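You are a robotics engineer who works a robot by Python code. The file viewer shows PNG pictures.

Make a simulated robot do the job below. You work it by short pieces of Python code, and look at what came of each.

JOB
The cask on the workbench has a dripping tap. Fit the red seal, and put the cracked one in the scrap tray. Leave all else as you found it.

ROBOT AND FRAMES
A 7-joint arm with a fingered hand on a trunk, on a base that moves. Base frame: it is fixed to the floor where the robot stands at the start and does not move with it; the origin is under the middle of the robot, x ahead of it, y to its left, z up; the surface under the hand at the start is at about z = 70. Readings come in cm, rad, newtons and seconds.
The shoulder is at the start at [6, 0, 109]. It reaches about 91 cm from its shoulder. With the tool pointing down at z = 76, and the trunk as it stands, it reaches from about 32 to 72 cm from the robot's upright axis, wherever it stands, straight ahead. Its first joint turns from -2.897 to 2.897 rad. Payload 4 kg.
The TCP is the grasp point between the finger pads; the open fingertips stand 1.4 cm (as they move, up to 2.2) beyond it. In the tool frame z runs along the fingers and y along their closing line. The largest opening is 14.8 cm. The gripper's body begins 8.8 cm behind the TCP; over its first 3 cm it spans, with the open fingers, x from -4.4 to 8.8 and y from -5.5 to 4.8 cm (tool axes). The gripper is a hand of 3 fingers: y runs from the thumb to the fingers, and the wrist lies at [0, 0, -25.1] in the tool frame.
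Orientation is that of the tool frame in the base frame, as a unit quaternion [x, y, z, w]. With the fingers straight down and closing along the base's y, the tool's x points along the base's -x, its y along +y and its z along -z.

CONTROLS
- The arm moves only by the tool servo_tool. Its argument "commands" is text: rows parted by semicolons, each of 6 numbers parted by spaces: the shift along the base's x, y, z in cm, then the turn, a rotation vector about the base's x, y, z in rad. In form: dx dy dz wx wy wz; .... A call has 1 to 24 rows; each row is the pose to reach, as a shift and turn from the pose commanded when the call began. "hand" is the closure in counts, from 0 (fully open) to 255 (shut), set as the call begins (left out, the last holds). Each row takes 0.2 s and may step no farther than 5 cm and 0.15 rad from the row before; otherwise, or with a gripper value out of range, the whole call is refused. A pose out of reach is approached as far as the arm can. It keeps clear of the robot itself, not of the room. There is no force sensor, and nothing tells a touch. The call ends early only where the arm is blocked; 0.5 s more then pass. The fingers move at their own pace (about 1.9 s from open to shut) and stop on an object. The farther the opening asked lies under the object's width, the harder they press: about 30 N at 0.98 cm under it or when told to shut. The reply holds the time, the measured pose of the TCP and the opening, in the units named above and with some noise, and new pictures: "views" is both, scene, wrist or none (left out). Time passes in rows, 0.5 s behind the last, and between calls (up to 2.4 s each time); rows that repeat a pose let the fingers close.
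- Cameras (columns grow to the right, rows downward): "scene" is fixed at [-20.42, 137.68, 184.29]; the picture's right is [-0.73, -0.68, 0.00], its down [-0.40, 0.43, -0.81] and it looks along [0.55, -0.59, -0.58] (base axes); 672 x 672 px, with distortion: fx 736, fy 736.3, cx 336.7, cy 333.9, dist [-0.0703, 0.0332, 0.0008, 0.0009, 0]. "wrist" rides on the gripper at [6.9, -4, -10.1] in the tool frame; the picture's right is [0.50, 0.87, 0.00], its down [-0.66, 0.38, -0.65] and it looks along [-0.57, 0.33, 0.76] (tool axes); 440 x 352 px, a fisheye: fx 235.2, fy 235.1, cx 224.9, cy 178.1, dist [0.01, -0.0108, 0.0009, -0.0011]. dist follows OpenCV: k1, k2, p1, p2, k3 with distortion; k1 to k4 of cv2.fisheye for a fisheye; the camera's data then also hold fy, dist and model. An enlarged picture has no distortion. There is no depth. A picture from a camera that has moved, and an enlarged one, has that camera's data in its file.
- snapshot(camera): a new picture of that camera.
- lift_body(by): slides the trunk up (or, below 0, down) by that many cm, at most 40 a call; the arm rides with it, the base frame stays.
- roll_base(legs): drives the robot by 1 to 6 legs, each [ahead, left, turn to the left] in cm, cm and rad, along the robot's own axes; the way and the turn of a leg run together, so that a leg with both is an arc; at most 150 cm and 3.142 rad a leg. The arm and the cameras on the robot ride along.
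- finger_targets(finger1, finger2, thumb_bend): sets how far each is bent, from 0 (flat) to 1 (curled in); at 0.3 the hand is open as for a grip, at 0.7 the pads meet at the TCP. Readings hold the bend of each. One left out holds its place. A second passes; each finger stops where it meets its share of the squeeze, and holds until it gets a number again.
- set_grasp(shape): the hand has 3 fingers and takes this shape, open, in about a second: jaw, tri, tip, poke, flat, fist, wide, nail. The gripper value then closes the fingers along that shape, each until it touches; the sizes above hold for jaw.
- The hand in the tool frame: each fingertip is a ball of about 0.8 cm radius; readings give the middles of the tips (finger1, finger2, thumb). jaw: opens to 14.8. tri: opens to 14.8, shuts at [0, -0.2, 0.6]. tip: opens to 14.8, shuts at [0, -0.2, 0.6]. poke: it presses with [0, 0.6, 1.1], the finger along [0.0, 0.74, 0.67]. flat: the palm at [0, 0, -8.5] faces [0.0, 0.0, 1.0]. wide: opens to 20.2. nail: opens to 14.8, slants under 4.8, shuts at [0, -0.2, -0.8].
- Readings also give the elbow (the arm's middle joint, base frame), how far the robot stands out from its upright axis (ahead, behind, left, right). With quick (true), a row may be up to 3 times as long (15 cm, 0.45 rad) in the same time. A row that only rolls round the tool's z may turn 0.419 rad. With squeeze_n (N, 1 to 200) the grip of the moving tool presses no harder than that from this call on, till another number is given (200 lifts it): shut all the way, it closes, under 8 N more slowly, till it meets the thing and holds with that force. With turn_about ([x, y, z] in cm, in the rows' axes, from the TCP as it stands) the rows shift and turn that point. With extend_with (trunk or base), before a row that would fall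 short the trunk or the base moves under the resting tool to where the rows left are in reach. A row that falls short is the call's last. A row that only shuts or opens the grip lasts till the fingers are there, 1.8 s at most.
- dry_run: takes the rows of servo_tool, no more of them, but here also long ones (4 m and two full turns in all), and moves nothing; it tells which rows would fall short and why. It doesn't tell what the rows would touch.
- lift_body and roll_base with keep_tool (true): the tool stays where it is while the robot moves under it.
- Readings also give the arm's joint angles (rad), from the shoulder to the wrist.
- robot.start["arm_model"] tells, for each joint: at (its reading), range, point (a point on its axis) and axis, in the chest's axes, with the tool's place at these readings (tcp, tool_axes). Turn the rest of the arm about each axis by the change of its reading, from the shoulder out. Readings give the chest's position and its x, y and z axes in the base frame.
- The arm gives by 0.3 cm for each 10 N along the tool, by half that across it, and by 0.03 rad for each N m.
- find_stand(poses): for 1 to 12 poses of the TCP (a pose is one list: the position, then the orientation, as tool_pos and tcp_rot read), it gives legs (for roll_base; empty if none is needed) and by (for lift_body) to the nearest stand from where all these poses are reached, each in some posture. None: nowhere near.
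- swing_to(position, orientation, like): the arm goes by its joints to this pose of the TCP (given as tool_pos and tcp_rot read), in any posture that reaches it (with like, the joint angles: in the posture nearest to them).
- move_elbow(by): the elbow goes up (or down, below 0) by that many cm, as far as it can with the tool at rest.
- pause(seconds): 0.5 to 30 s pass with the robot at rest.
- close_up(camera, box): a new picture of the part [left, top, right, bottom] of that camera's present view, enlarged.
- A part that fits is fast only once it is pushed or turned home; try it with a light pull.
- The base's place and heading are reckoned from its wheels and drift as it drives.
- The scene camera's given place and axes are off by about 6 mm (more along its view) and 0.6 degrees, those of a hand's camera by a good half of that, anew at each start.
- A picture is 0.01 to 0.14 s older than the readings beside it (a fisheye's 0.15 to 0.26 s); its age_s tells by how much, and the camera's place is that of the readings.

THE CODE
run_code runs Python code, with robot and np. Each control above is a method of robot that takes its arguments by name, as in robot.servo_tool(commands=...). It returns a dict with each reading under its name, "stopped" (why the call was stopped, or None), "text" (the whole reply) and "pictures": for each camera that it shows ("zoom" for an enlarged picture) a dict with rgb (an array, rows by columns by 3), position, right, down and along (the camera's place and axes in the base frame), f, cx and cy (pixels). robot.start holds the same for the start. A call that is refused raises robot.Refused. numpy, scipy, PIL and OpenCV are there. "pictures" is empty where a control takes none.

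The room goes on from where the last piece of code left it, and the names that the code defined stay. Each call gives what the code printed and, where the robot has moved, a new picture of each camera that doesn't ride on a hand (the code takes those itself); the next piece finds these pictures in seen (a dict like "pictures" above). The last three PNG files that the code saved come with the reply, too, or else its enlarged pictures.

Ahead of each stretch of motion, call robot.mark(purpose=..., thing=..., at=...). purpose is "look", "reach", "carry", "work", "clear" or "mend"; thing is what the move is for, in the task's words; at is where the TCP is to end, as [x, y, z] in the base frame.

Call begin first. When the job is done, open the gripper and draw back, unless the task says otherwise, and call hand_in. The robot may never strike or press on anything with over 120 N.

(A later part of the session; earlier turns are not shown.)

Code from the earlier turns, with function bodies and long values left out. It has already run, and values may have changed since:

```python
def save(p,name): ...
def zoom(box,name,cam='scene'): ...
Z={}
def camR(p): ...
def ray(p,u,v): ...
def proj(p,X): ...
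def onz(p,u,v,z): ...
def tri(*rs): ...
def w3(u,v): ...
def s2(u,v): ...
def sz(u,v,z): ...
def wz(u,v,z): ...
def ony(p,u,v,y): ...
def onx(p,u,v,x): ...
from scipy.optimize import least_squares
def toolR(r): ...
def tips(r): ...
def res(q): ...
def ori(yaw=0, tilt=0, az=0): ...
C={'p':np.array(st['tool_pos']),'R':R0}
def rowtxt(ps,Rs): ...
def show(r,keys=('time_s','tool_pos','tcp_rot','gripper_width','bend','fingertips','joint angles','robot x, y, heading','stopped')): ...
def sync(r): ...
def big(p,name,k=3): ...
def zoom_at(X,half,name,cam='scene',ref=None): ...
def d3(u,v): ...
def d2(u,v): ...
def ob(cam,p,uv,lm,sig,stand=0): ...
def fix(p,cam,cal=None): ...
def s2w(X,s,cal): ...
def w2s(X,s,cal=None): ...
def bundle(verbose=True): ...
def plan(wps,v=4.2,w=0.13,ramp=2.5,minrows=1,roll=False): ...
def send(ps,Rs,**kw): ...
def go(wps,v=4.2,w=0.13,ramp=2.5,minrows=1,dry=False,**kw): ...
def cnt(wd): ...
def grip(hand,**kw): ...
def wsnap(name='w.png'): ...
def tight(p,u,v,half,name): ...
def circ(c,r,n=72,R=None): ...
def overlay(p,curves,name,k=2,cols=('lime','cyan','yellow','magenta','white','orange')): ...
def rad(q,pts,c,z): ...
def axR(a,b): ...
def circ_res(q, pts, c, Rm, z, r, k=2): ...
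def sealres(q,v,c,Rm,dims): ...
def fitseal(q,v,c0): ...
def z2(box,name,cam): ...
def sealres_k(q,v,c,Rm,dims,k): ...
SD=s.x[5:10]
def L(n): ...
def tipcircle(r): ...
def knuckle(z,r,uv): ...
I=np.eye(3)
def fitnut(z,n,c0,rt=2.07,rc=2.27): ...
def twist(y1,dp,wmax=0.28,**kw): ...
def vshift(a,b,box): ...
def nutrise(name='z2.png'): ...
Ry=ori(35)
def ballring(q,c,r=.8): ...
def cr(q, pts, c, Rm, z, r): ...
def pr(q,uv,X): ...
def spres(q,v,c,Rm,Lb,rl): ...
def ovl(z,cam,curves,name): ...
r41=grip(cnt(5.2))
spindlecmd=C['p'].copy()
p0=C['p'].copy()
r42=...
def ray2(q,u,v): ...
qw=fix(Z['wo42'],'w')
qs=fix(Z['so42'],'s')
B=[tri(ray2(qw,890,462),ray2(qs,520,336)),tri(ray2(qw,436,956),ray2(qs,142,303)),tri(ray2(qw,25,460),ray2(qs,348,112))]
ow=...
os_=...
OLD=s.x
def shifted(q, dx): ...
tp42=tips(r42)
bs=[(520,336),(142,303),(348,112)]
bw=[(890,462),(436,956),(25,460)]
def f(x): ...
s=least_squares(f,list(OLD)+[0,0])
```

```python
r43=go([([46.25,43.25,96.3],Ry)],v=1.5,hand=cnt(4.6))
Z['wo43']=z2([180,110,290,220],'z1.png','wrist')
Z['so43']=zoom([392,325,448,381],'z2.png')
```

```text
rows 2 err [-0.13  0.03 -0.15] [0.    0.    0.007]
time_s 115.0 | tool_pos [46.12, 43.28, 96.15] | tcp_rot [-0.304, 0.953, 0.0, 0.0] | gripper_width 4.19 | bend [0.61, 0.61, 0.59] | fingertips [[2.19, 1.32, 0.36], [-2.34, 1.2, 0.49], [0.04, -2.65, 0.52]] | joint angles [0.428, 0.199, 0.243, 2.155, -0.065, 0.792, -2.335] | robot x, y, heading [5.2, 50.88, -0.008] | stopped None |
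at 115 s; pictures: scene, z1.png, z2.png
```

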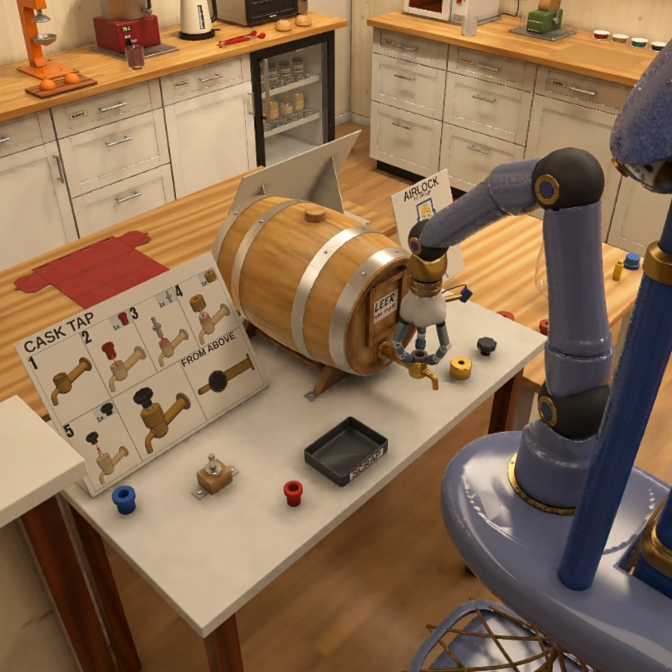

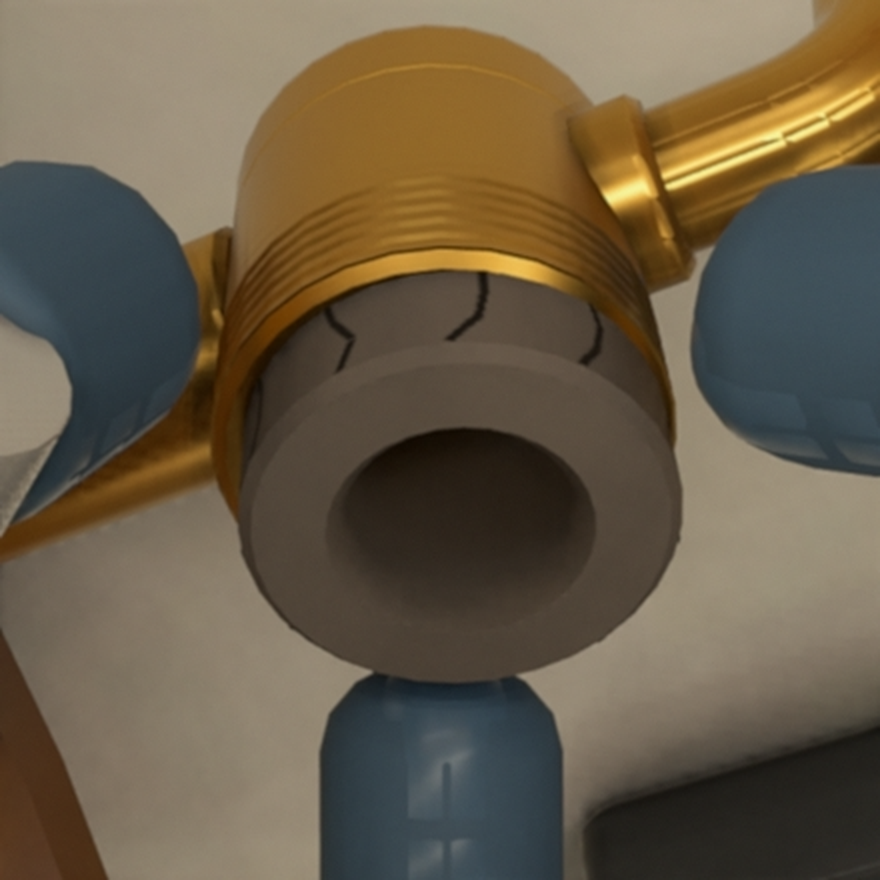

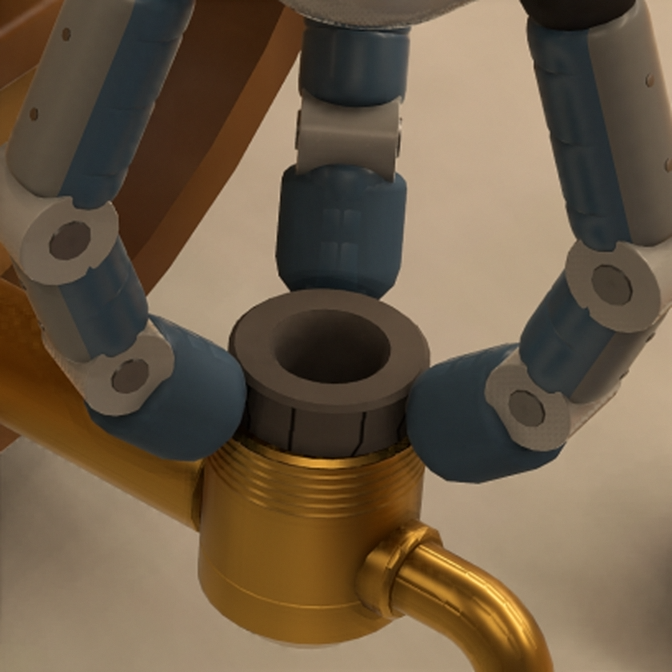

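```python
r44=grip(255,squeeze_n=20); print(tipcircle(r44))
Z['so44']=zoom([392,325,448,381],'z3.png')
robot.mark(purpose='work',thing='cracked seal',at=[46.2,43.4,100.5])
p0=C['p'].copy()
r45=send([p0+[0,.03,d] for d in (.25,.6,1.1,1.8,2.7,3.6,4.2)],[Ry]*7)
Z['wo45']=z2([180,100,290,210],'z1.png','wrist')
Z['so45']=zoom([392,315,452,375],'z2.png')
```

```text
rows 1 err [-0.1   0.03 -0.15] [ 0.001 -0.002  0.005]
time_s 116.3 | tool_pos [46.15, 43.28, 96.15] | tcp_rot [-0.303, 0.953, 0.0, 0.001] | gripper_width 2.73 | bend [0.63, 0.63, 0.63] | fingertips [[1.79, 1.14, 0.45], [-1.98, 1.11, 0.62], [0.09, -2.0, 0.5]] | joint angles [0.428, 0.199, 0.243, 2.157, -0.065, 0.791, -2.335] | robot x, y, heading [5.2, 50.88, -0.008] | stopped None | 
[46.149 43.434  2.133 95.627]
rows 7 err [-0.21  0.11 -0.09] [-0.002 -0.001  0.005]
time_s 118.1 | tool_pos [46.04, 43.39, 100.41] | tcp_rot [-0.303, 0.953, -0.001, 0.0] | gripper_width 2.73 | bend [0.63, 0.63, 0.63] | fingertips [[1.79, 1.14, 0.45], [-1.98, 1.11, 0.62], [0.0, -2.01, 0.54]] | joint angles [0.438, 0.12, 0.246, 2.1, -0.035, 0.923, -2.363] | robot x, y, heading [5.2, 50.88, -0.008] | stopped None |
at 118 s; pictures: scene, z3.png, z1.png, z2.png
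```

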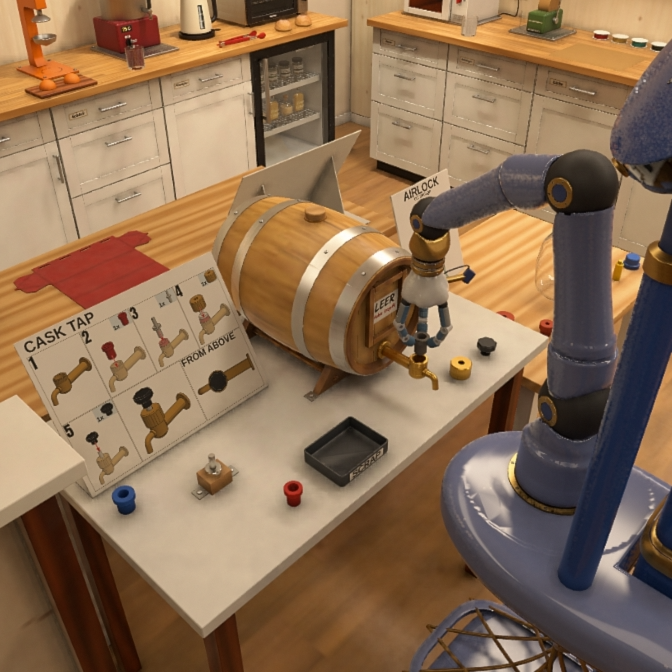

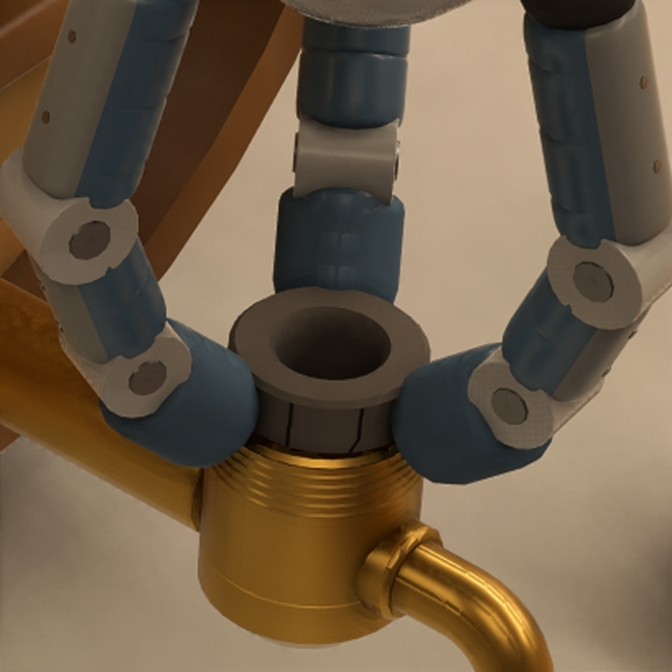

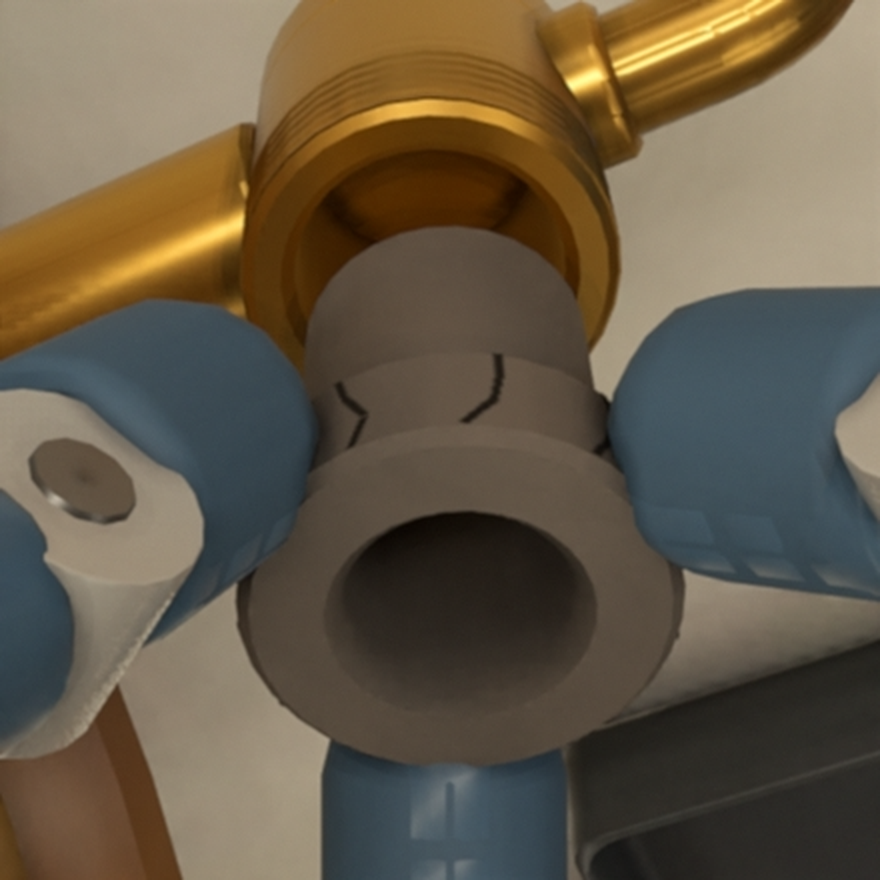

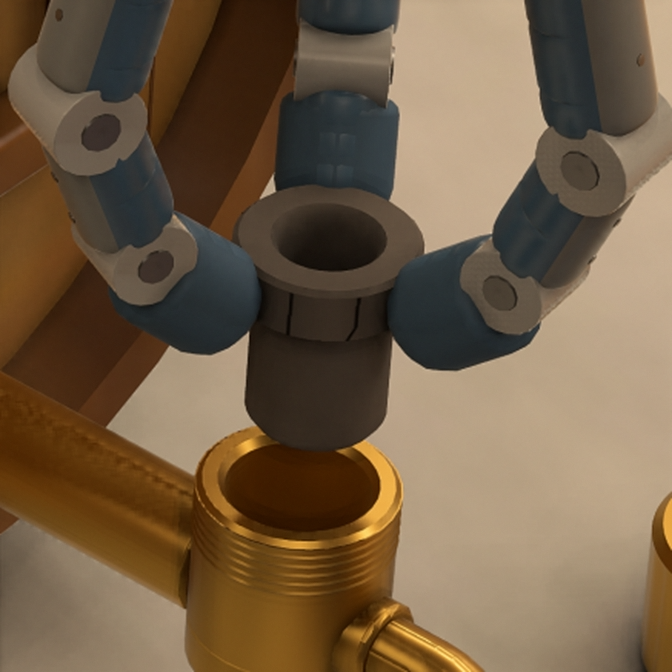

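```python
qt=fix(Z['tray'],'s')
cs=[w2s(onz(qt,u,v,84.85+2.7),2) for u,v in [(84,328),(360,127),(588,270),(316,490)]]; print(np.array(cs)); TC=np.mean(cs,0)
print('outer foot',w2s(onz(qt,313,551,84.85),2),'floor corner', [w2s(onz(qt,360,197,z),2) for z in (85.,85.3)])
robot.mark(purpose='carry',thing='cracked seal',at=[float(TC[0]),float(TC[1]),89.2])
r46=go([([45.9,49,101],Ry),([TC[0],TC[1]-3,96.5],Ry),([TC[0],TC[1],92],Ry),([TC[0],TC[1],89.15],Ry)],v=3.8,ramp=3)
Z['wo46']=z2([170,90,300,220],'z1.png','wrist')
Z['so46']=zoom([296,395,396,495],'z2.png')
Z['bore']=zoom([396,340,444,388],'z3.png')
```

```text
[[50.226 71.87  87.55 ]
 [50.067 59.411 87.55 ]
 [40.508 59.473 87.55 ]
 [40.545 71.963 87.55 ]]
outer foot [40.654 71.956 84.85 ] floor corner [array([49.673, 59.81 , 85.   ]), array([49.464, 60.048, 85.3  ])]
rows 10 err [-0.197  0.15  -0.07 ] [ 0.001 -0.002  0.007]
time_s 120.5 | tool_pos [45.14, 65.83, 89.08] | tcp_rot [-0.304, 0.953, 0.0, 0.001] | gripper_width 2.75 | bend [0.63, 0.63, 0.63] | fingertips [[1.79, 1.14, 0.45], [-1.79, 1.19, 0.61], [0.0, -2.01, 0.54]] | joint angles [-0.068, 0.41, 0.408, 2.164, -0.279, 0.613, -1.515] | robot x, y, heading [5.19, 50.87, -0.008] | stopped None |
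at 120 s; pictures: scene, z1.png, z2.png, z3.png
```

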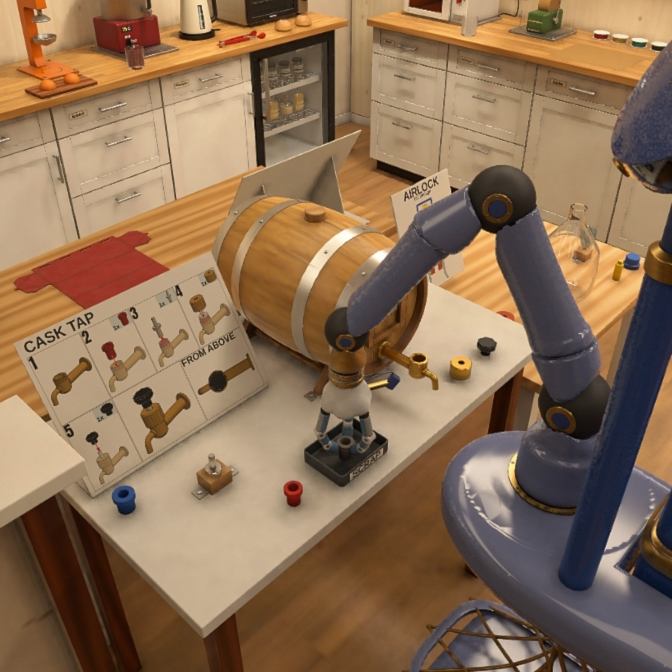

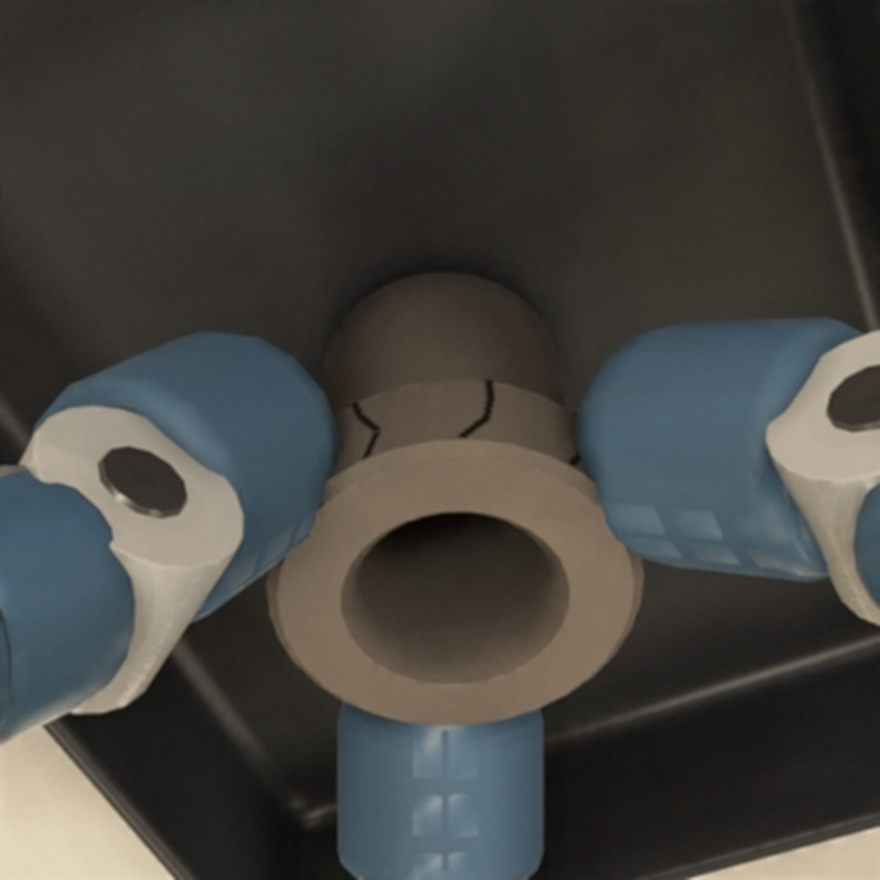

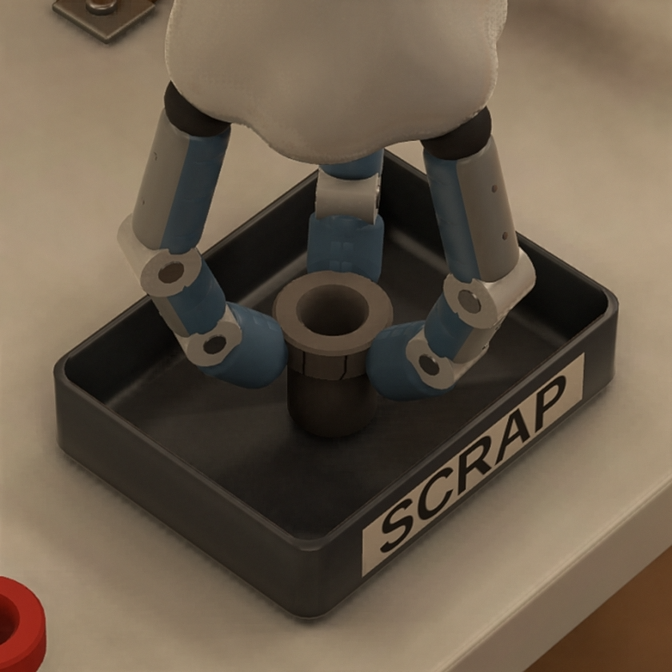

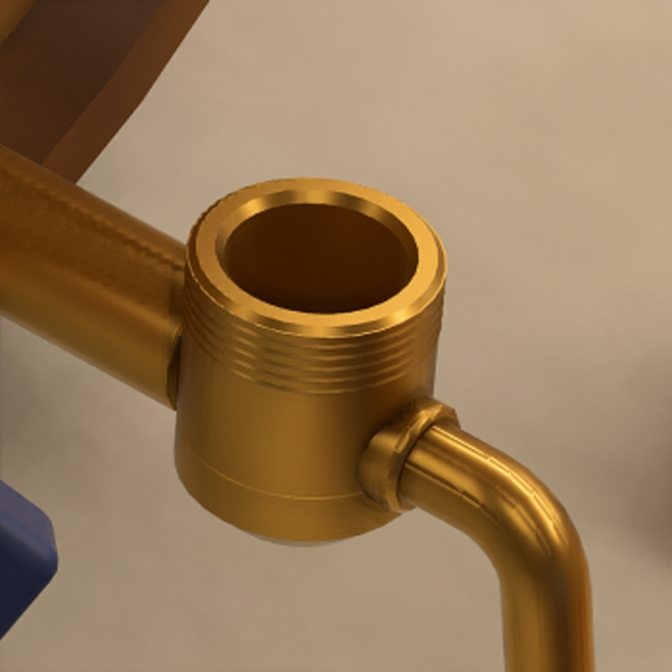

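```python
robot.mark(purpose='clear',thing='cracked seal',at=[45.2,66,93])
r47=grip(cnt(5.6))
robot.mark(purpose='reach',thing='red seal',at=[44.42,80.0,88.8])
p0=C['p'].copy()
r48=go([(p0+[0,.4,3.3],Ry),([44.9,73,94],Ry),([44.55,79.5,92.4],Ry),([44.55,79.87,88.85],Ry)],v=3.2,ramp=3)
Z['wr48']=z2([180,110,290,220],'z1.png','wrist')
Z['sr48']=zoom([262,458,326,522],'z2.png')
```

```text
rows 1 err [-0.197  0.1   -0.17 ] [-0.002 -0.001  0.005]
time_s 121.8 | tool_pos [45.14, 65.78, 88.98] | tcp_rot [-0.303, 0.953, -0.001, 0.0] | gripper_width 5.52 | bend [0.55, 0.55, 0.55] | fingertips [[3.1, 1.79, 0.57], [-2.98, 1.78, 0.53], [-0.01, -3.57, 0.63]] | joint angles [-0.07, 0.415, 0.407, 2.168, -0.281, 0.607, -1.513] | robot x, y, heading [5.2, 50.88, -0.008] | stopped None | 
rows 9 err [-0.29  0.24  0.16] [-0.002 -0.001  0.007]
time_s 124.1 | tool_pos [44.26, 80.11, 89.01] | tcp_rot [-0.304, 0.953, -0.001, 0.0] | gripper_width 5.52 | bend [0.55, 0.55, 0.55] | fingertips [[3.1, 1.79, 0.57], [-3.13, 1.71, 0.6], [-0.01, -3.57, 0.63]] | joint angles [-0.384, 0.574, 0.433, 1.899, -0.346, 0.74, -1.176] | robot x, y, heading [5.2, 50.88, -0.008] | stopped None |
at 124 s; pictures: scene, z1.png, z2.png
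```

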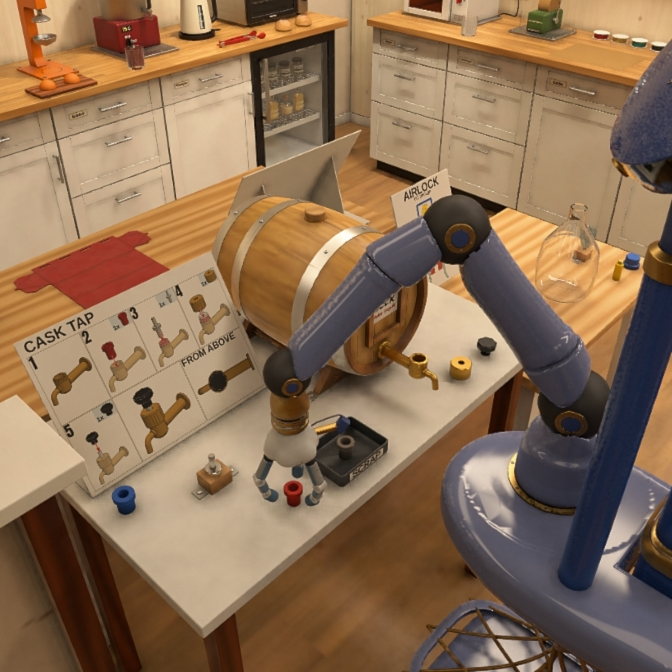

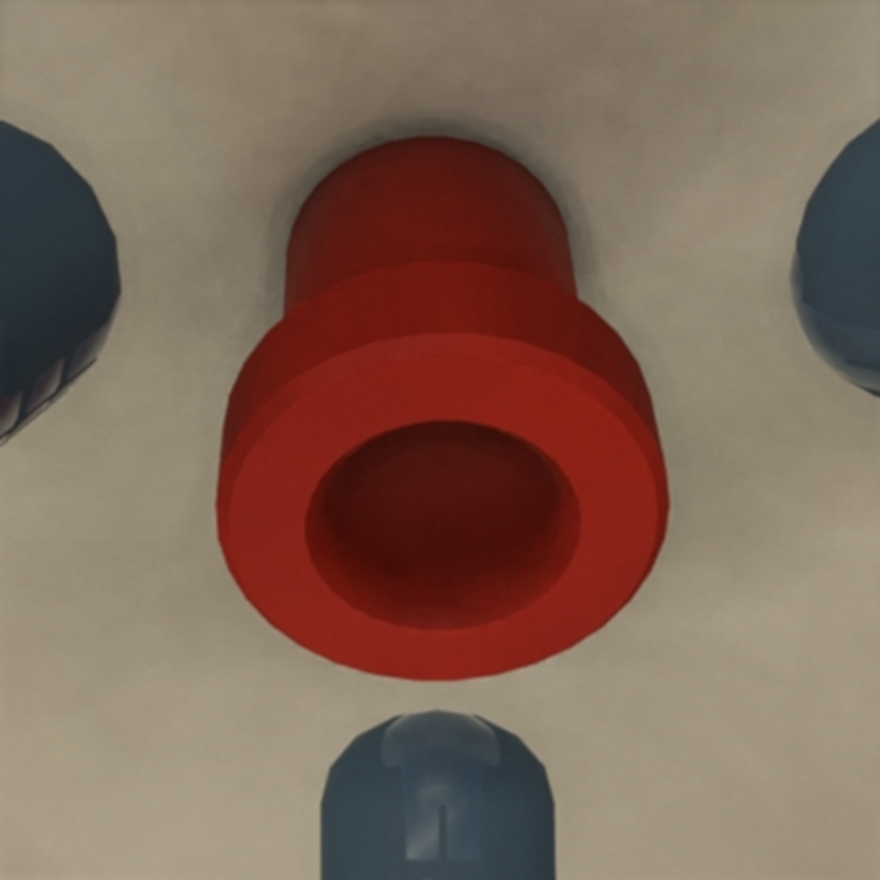

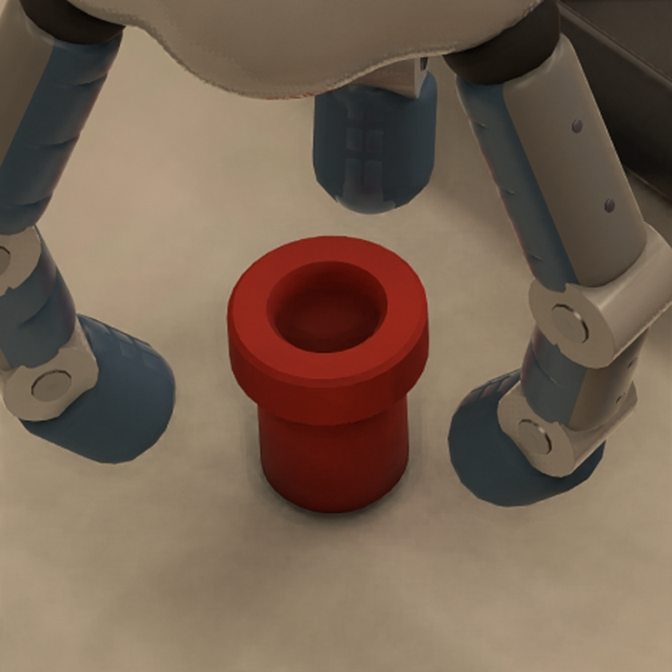

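```python
r49=grip(255,squeeze_n=12); print(tipcircle(r49))
Z['wr49']=z2([180,110,290,220],'z1.png','wrist')
Z['sr49']=zoom([262,458,326,522],'z2.png')
```

```text
rows 1 err [-0.27  0.25  0.12] [-0.002 -0.001  0.005]
time_s 125.8 | tool_pos [44.28, 80.12, 88.97] | tcp_rot [-0.303, 0.953, -0.001, 0.0] | gripper_width 2.72 | bend [0.63, 0.63, 0.63] | fingertips [[1.83, 1.04, 0.56], [-1.82, 0.96, 0.45], [-0.01, -2.11, 0.63]] | joint angles [-0.384, 0.574, 0.433, 1.899, -0.346, 0.738, -1.176] | robot x, y, heading [5.2, 50.88, -0.008] | stopped None | 
[44.269 80.087  2.091 88.423]
at 126 s; pictures: scene, z1.png, z2.png
```

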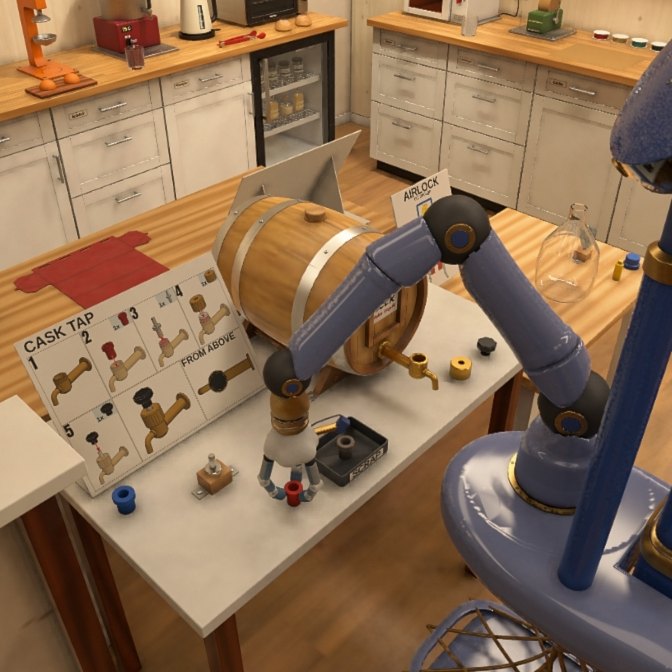

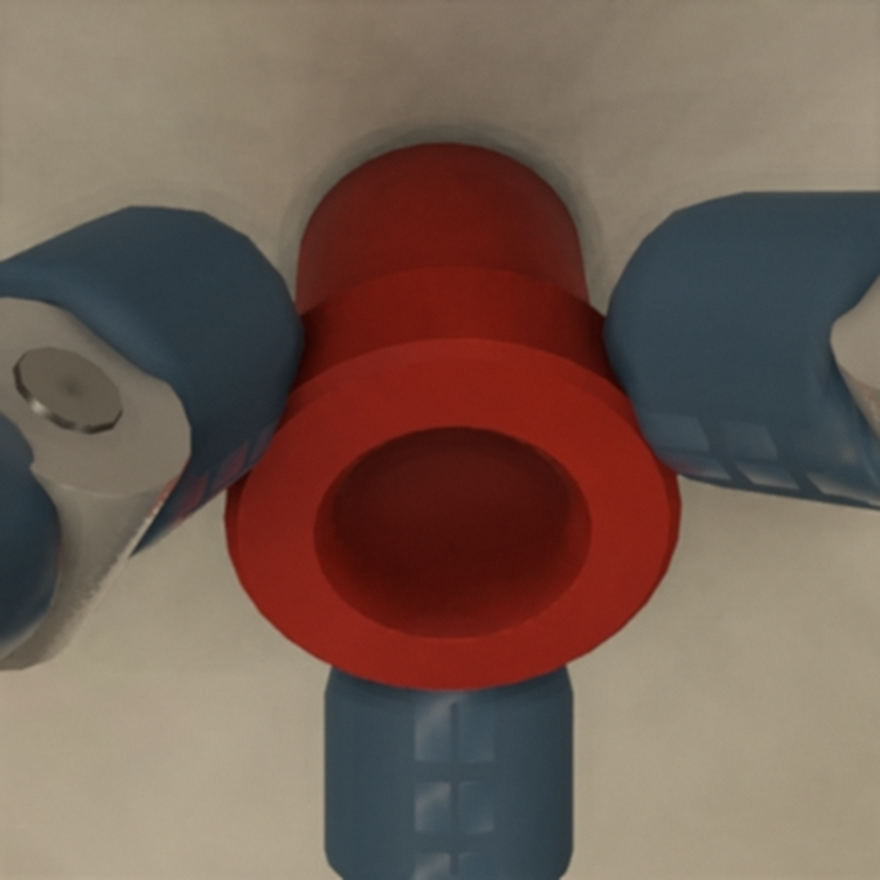

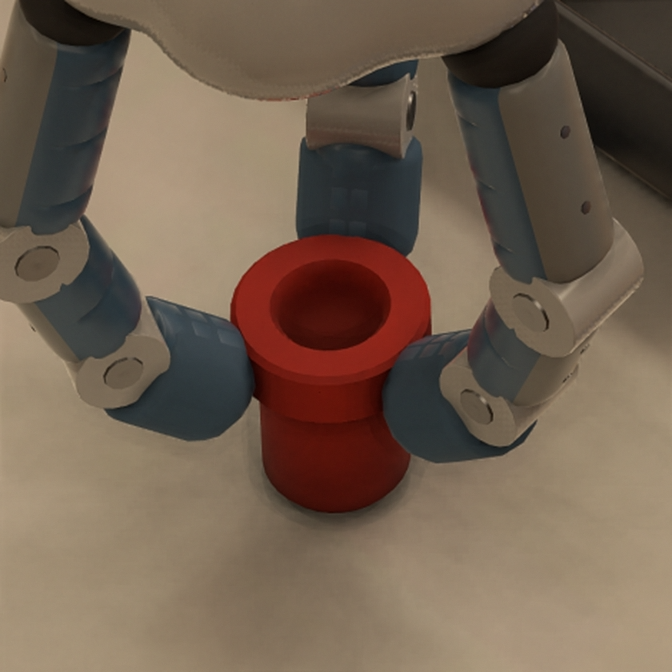

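```python
robot.mark(purpose='carry',thing='red seal',at=[46.2,43.45,96.1])
p0=C['p'].copy()
r50=go([(p0+[0,-.3,3],Ry),([45,70,98],Ry),([46,52,101.6],Ry),([46.25,44.6,101.1],Ry),([46.3,43.42,99.75],Ry)],v=3.8,ramp=3.5)
Z['wr50']=z2([180,100,290,210],'z1.png','wrist')
Z['sr50']=zoom([392,315,452,375],'z2.png')
```

```text
rows 14 err [-0.26  0.05 -0.06] [ 0.003 -0.001  0.005]
time_s 129.1 | tool_pos [46.04, 43.47, 99.69] | tcp_rot [-0.303, 0.953, 0.001, 0.001] | gripper_width 2.73 | bend [0.63, 0.63, 0.63] | fingertips [[1.77, 1.0, 0.57], [-1.85, 0.98, 0.49], [-0.01, -2.11, 0.63]] | joint angles [0.41, 0.133, 0.223, 2.112, -0.033, 0.899, -2.358] | robot x, y, heading [5.2, 50.88, -0.008] | stopped None |
at 129 s; pictures: scene, z1.png, z2.png
```

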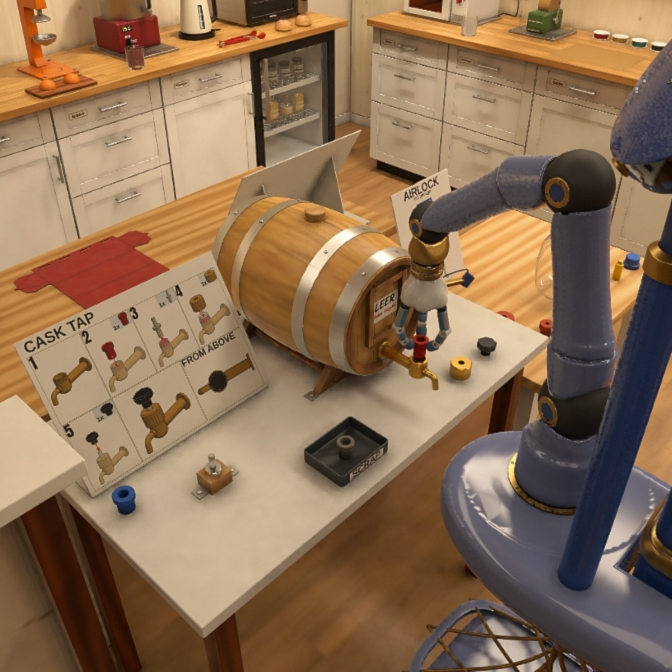

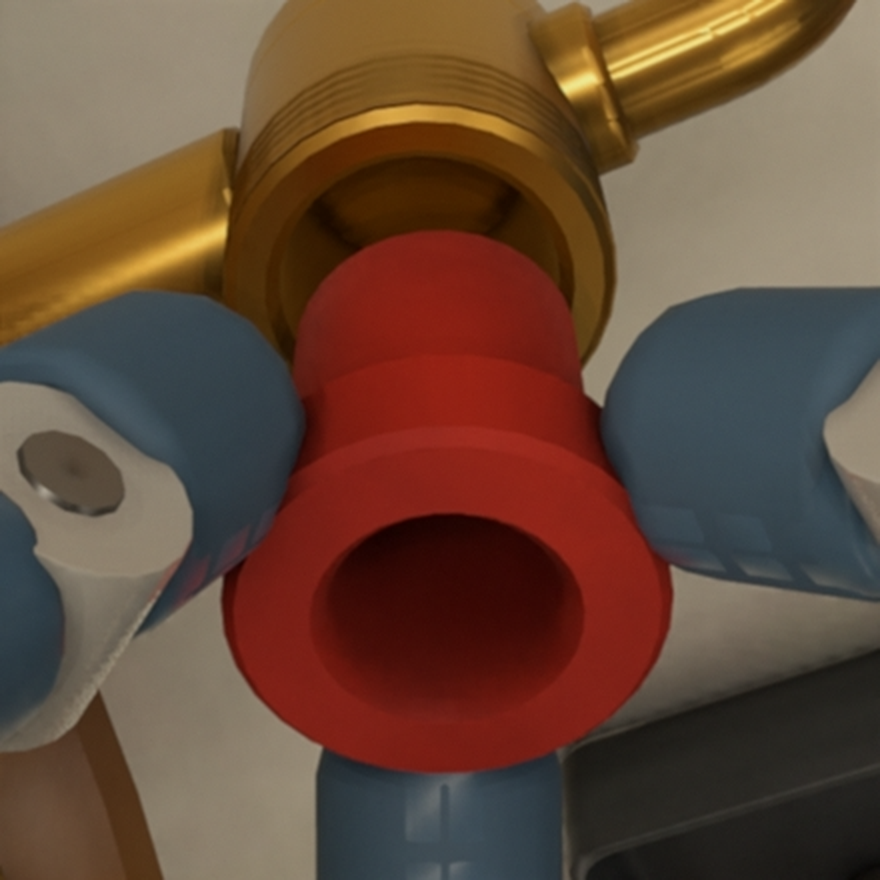

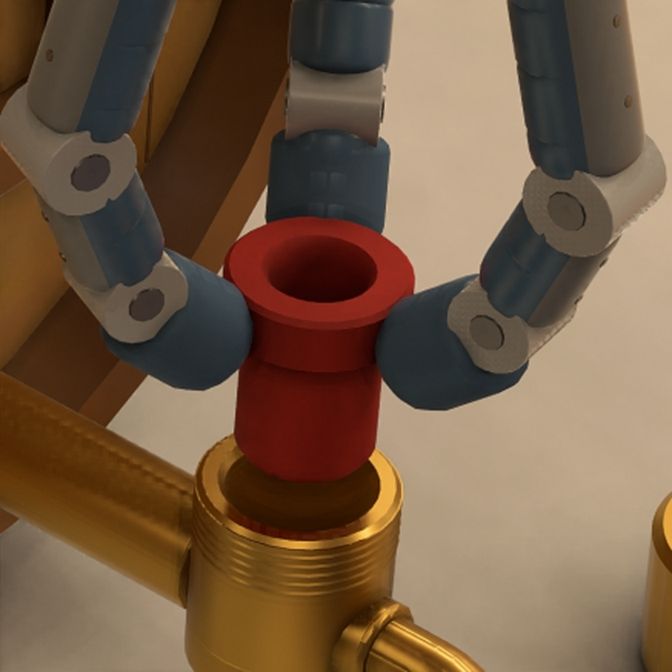

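```python
qw=fix(Z['wr50'],'w');qs=fix(Z['sr50'],'s');qb=fix(Z['bore'],'s')
bw_=dict(top=[(240,285),(262,205),(330,144),(420,122),(510,142),(575,200),(604,280)],ch=[(224,275),(250,190),(330,122),(420,103),(520,128),(585,185),(617,275)])
bs_=dict(top=[(195,250),(215,205),(260,183),(310,179),(380,192),(425,222),(441,262),(420,305),(370,322),(320,326),(260,315),(212,287)],ch=[(186,255),(205,295),(255,325),(320,337),(390,326),(435,295),(447,262)])
def f(x): return np.concatenate([np.r_[cr(q,v['top'],x[:3],I,0,x[3]),cr(q,v['ch'],x[:3],I,x[3]-x[4],x[4])] for q,v in((qw,bw_),(qb,bs_))])
s=least_squares(f,[46.2,43.5,94.8,1.7,1.83]); print('body',s.x,np.abs(s.fun).max()); BODY=s.x
vw=dict(hole=[(311,615),(350,545),(447,513),(540,543),(584,612),(545,690),(445,720),(350,690)],outer=[(222,605),(255,695),(340,755),(445,772),(560,748),(645,680)],low=[(335,378),(390,360),(445,354),(510,362),(560,380)],base=[(310,305),(360,252),(440,230),(515,247),(565,300)])
vs=dict(hole=[(263,265),(285,242),(322,237),(360,247),(377,272),(357,295),(320,302),(282,292)],outer=[(226,250),(260,223),(320,216),(380,229),(410,257)],low=[(255,358),(285,369),(320,372),(360,366)],base=[(237,447),(262,472),(305,482),(350,475),(374,452)])
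def sres(q,v,c,Rm,D):
    H,rh,rf,hf,rs=D
    return np.r_[cr(q,v['hole'],c,Rm,0,rh),cr(q,v['outer'],c,Rm,-.05,rf-.05),cr(q,v['low'],c,Rm,-hf,rf),cr(q,v['base'],c,Rm,-H+.1,rs-.03)]
s=least_squares(lambda x:np.r_[sres(qw,vw,x[:3],axR(*x[3:5]),x[5:]),sres(qs,vs,x[:3],axR(*x[3:5]),x[5:])],[46.1,43.5,99.5,0,0]+list(SD)); print('seal',s.x,np.abs(s.fun).max())
Rm=axR(*s.x[3:5]); tipb=s.x[:3]-s.x[5]*Rm[:,2]; print('tip',tipb,'shift',BODY[:3]-tipb)
```

```text
body [46.194 43.76  94.868  1.687  1.791] 10.631921076546451
seal [46.167 43.822 99.584 -0.003  0.015  3.856  0.988  1.692  0.943  1.194] 8.884910107855614
tip [46.108 43.812 95.729] shift [ 0.086 -0.052 -0.861]
at 129 s; pictures: none, as the robot has not moved
```

```python
robot.mark(purpose='work',thing='red seal',at=[46.15,43.42,96.05])
p0=C['p'].copy()
r51=send([p0+[.07,-.06,-d] for d in (.4,.9,1.5,2.2,2.9,3.4,3.75)],[Ry]*7)
Z['wr51']=z2([180,110,290,220],'z1.png','wrist')
Z['sr51']=zoom([392,325,448,381],'z2.png')
```

```text
rows 7 err [-0.19  0.06  0.09] [-0.002 -0.001  0.007]
time_s 130.8 | tool_pos [46.18, 43.42, 96.09] | tcp_rot [-0.304, 0.953, -0.001, 0.0] | gripper_width 2.72 | bend [0.63, 0.63, 0.63] | fingertips [[1.84, 1.12, 0.58], [-1.81, 1.09, 0.42], [-0.01, -2.11, 0.63]] | joint angles [0.401, 0.204, 0.218, 2.155, -0.059, 0.789, -2.335] | robot x, y, heading [5.2, 50.88, -0.008] | stopped None |
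at 131 s; pictures: scene, z1.png, z2.png
```

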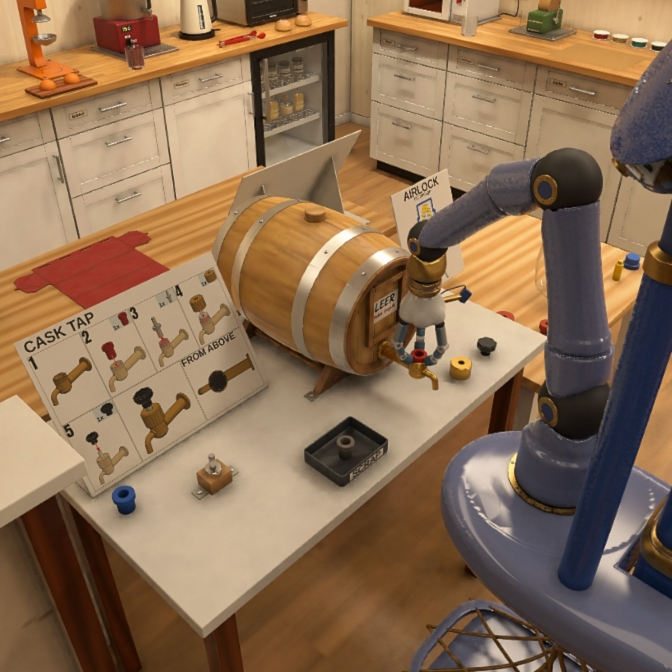

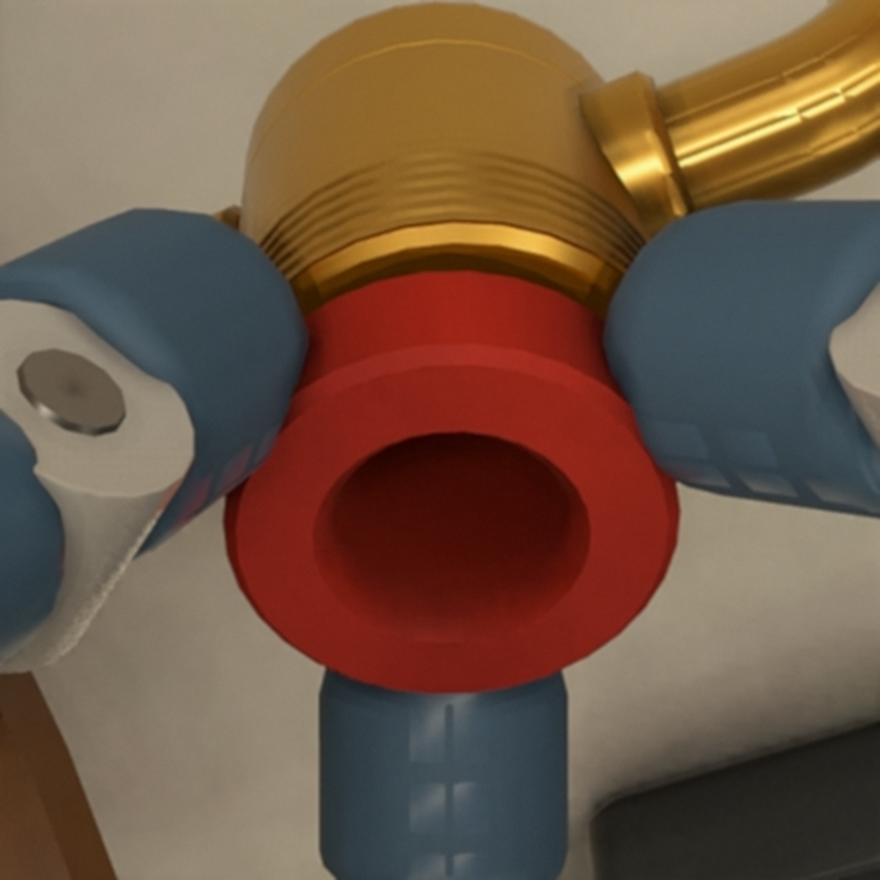

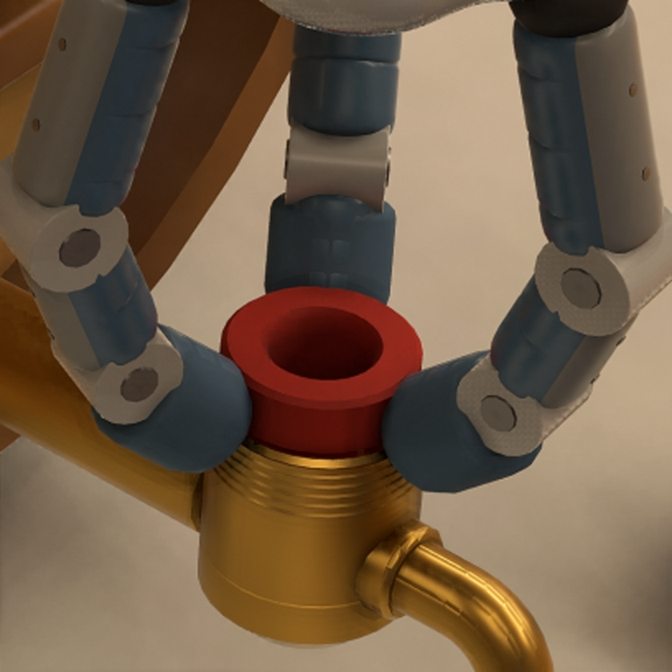

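```python
robot.mark(purpose='clear',thing='red seal',at=[46.2,44,100])
r52=grip(cnt(4.8))
Z['wr52']=z2([180,110,290,220],'z1.png','wrist')
Z['sr52']=zoom([392,325,448,381],'z2.png')
Z['sp52']=zoom([188,445,238,495],'z3.png')
```

```text
rows 1 err [-0.15  0.05  0.07] [-0.002 -0.001  0.005]
time_s 132.2 | tool_pos [46.22, 43.41, 96.07] | tcp_rot [-0.303, 0.953, -0.001, 0.0] | gripper_width 4.65 | bend [0.57, 0.57, 0.57] | fingertips [[2.69, 1.57, 0.62], [-2.69, 1.62, 0.55], [-0.01, -3.18, 0.62]] | joint angles [0.401, 0.204, 0.218, 2.155, -0.059, 0.787, -2.335] | robot x, y, heading [5.2, 50.88, -0.008] | stopped None |
at 132 s; pictures: scene, z1.png, z2.png, z3.png
```

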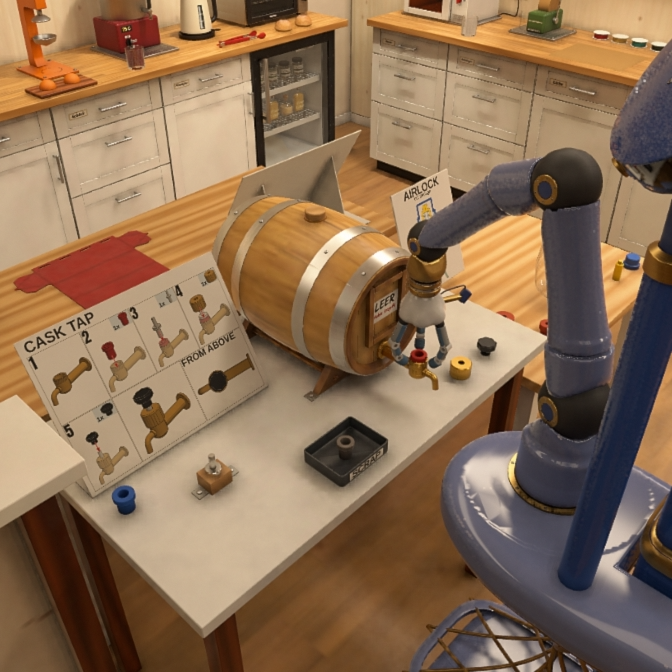

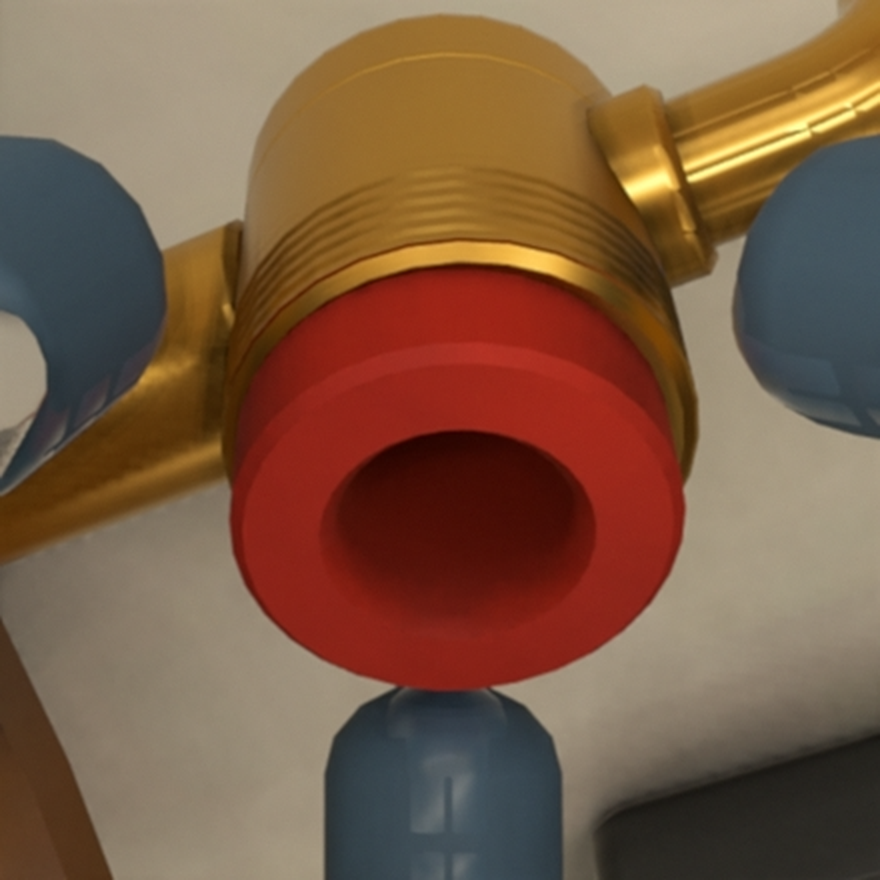

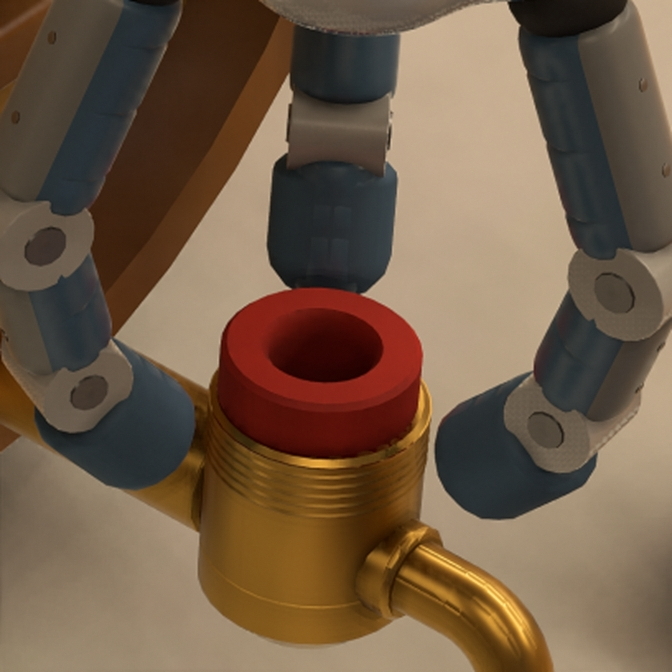

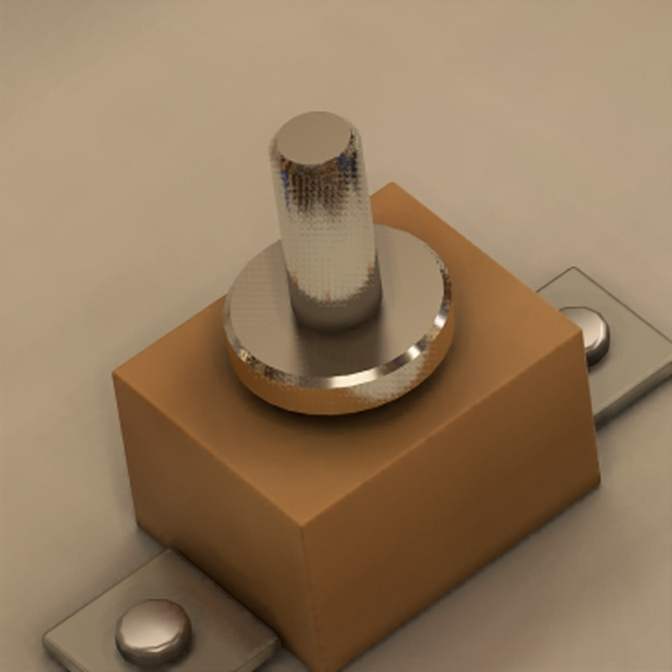

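```python
robot.mark(purpose='reach',thing='tap spindle',at=[58.15,86.4,90.45])
p0=C['p'].copy(); g=spindlecmd+[0,0,.08]
r53=go([(p0+[0,.4,3.2],Ry),([46.6,56,100.5],Ry),([52,73,99],Ry),(g+[-.3,-1,4.2],Ry),(g+[0,0,2],Ry),(g,Ry)],v=4.2,ramp=3.5)
Z['wp53']=z2([180,90,290,200],'z1.png','wrist')
Z['sp53']=zoom([180,430,252,502],'z2.png')
```

```text
rows 16 err [-0.237  0.136  0.03 ] [-0.002 -0.001  0.005]
time_s 135.9 | tool_pos [58.01, 86.37, 90.46] | tcp_rot [-0.303, 0.953, -0.001, 0.0] | gripper_width 4.66 | bend [0.57, 0.57, 0.57] | fingertips [[2.69, 1.57, 0.62], [-2.69, 1.62, 0.55], [-0.01, -3.18, 0.62]] | joint angles [-0.449, 0.925, 0.389, 1.162, -0.344, 1.115, -1.344] | robot x, y, heading [5.2, 50.88, -0.008] | stopped None |
at 136 s; pictures: scene, z1.png, z2.png
```

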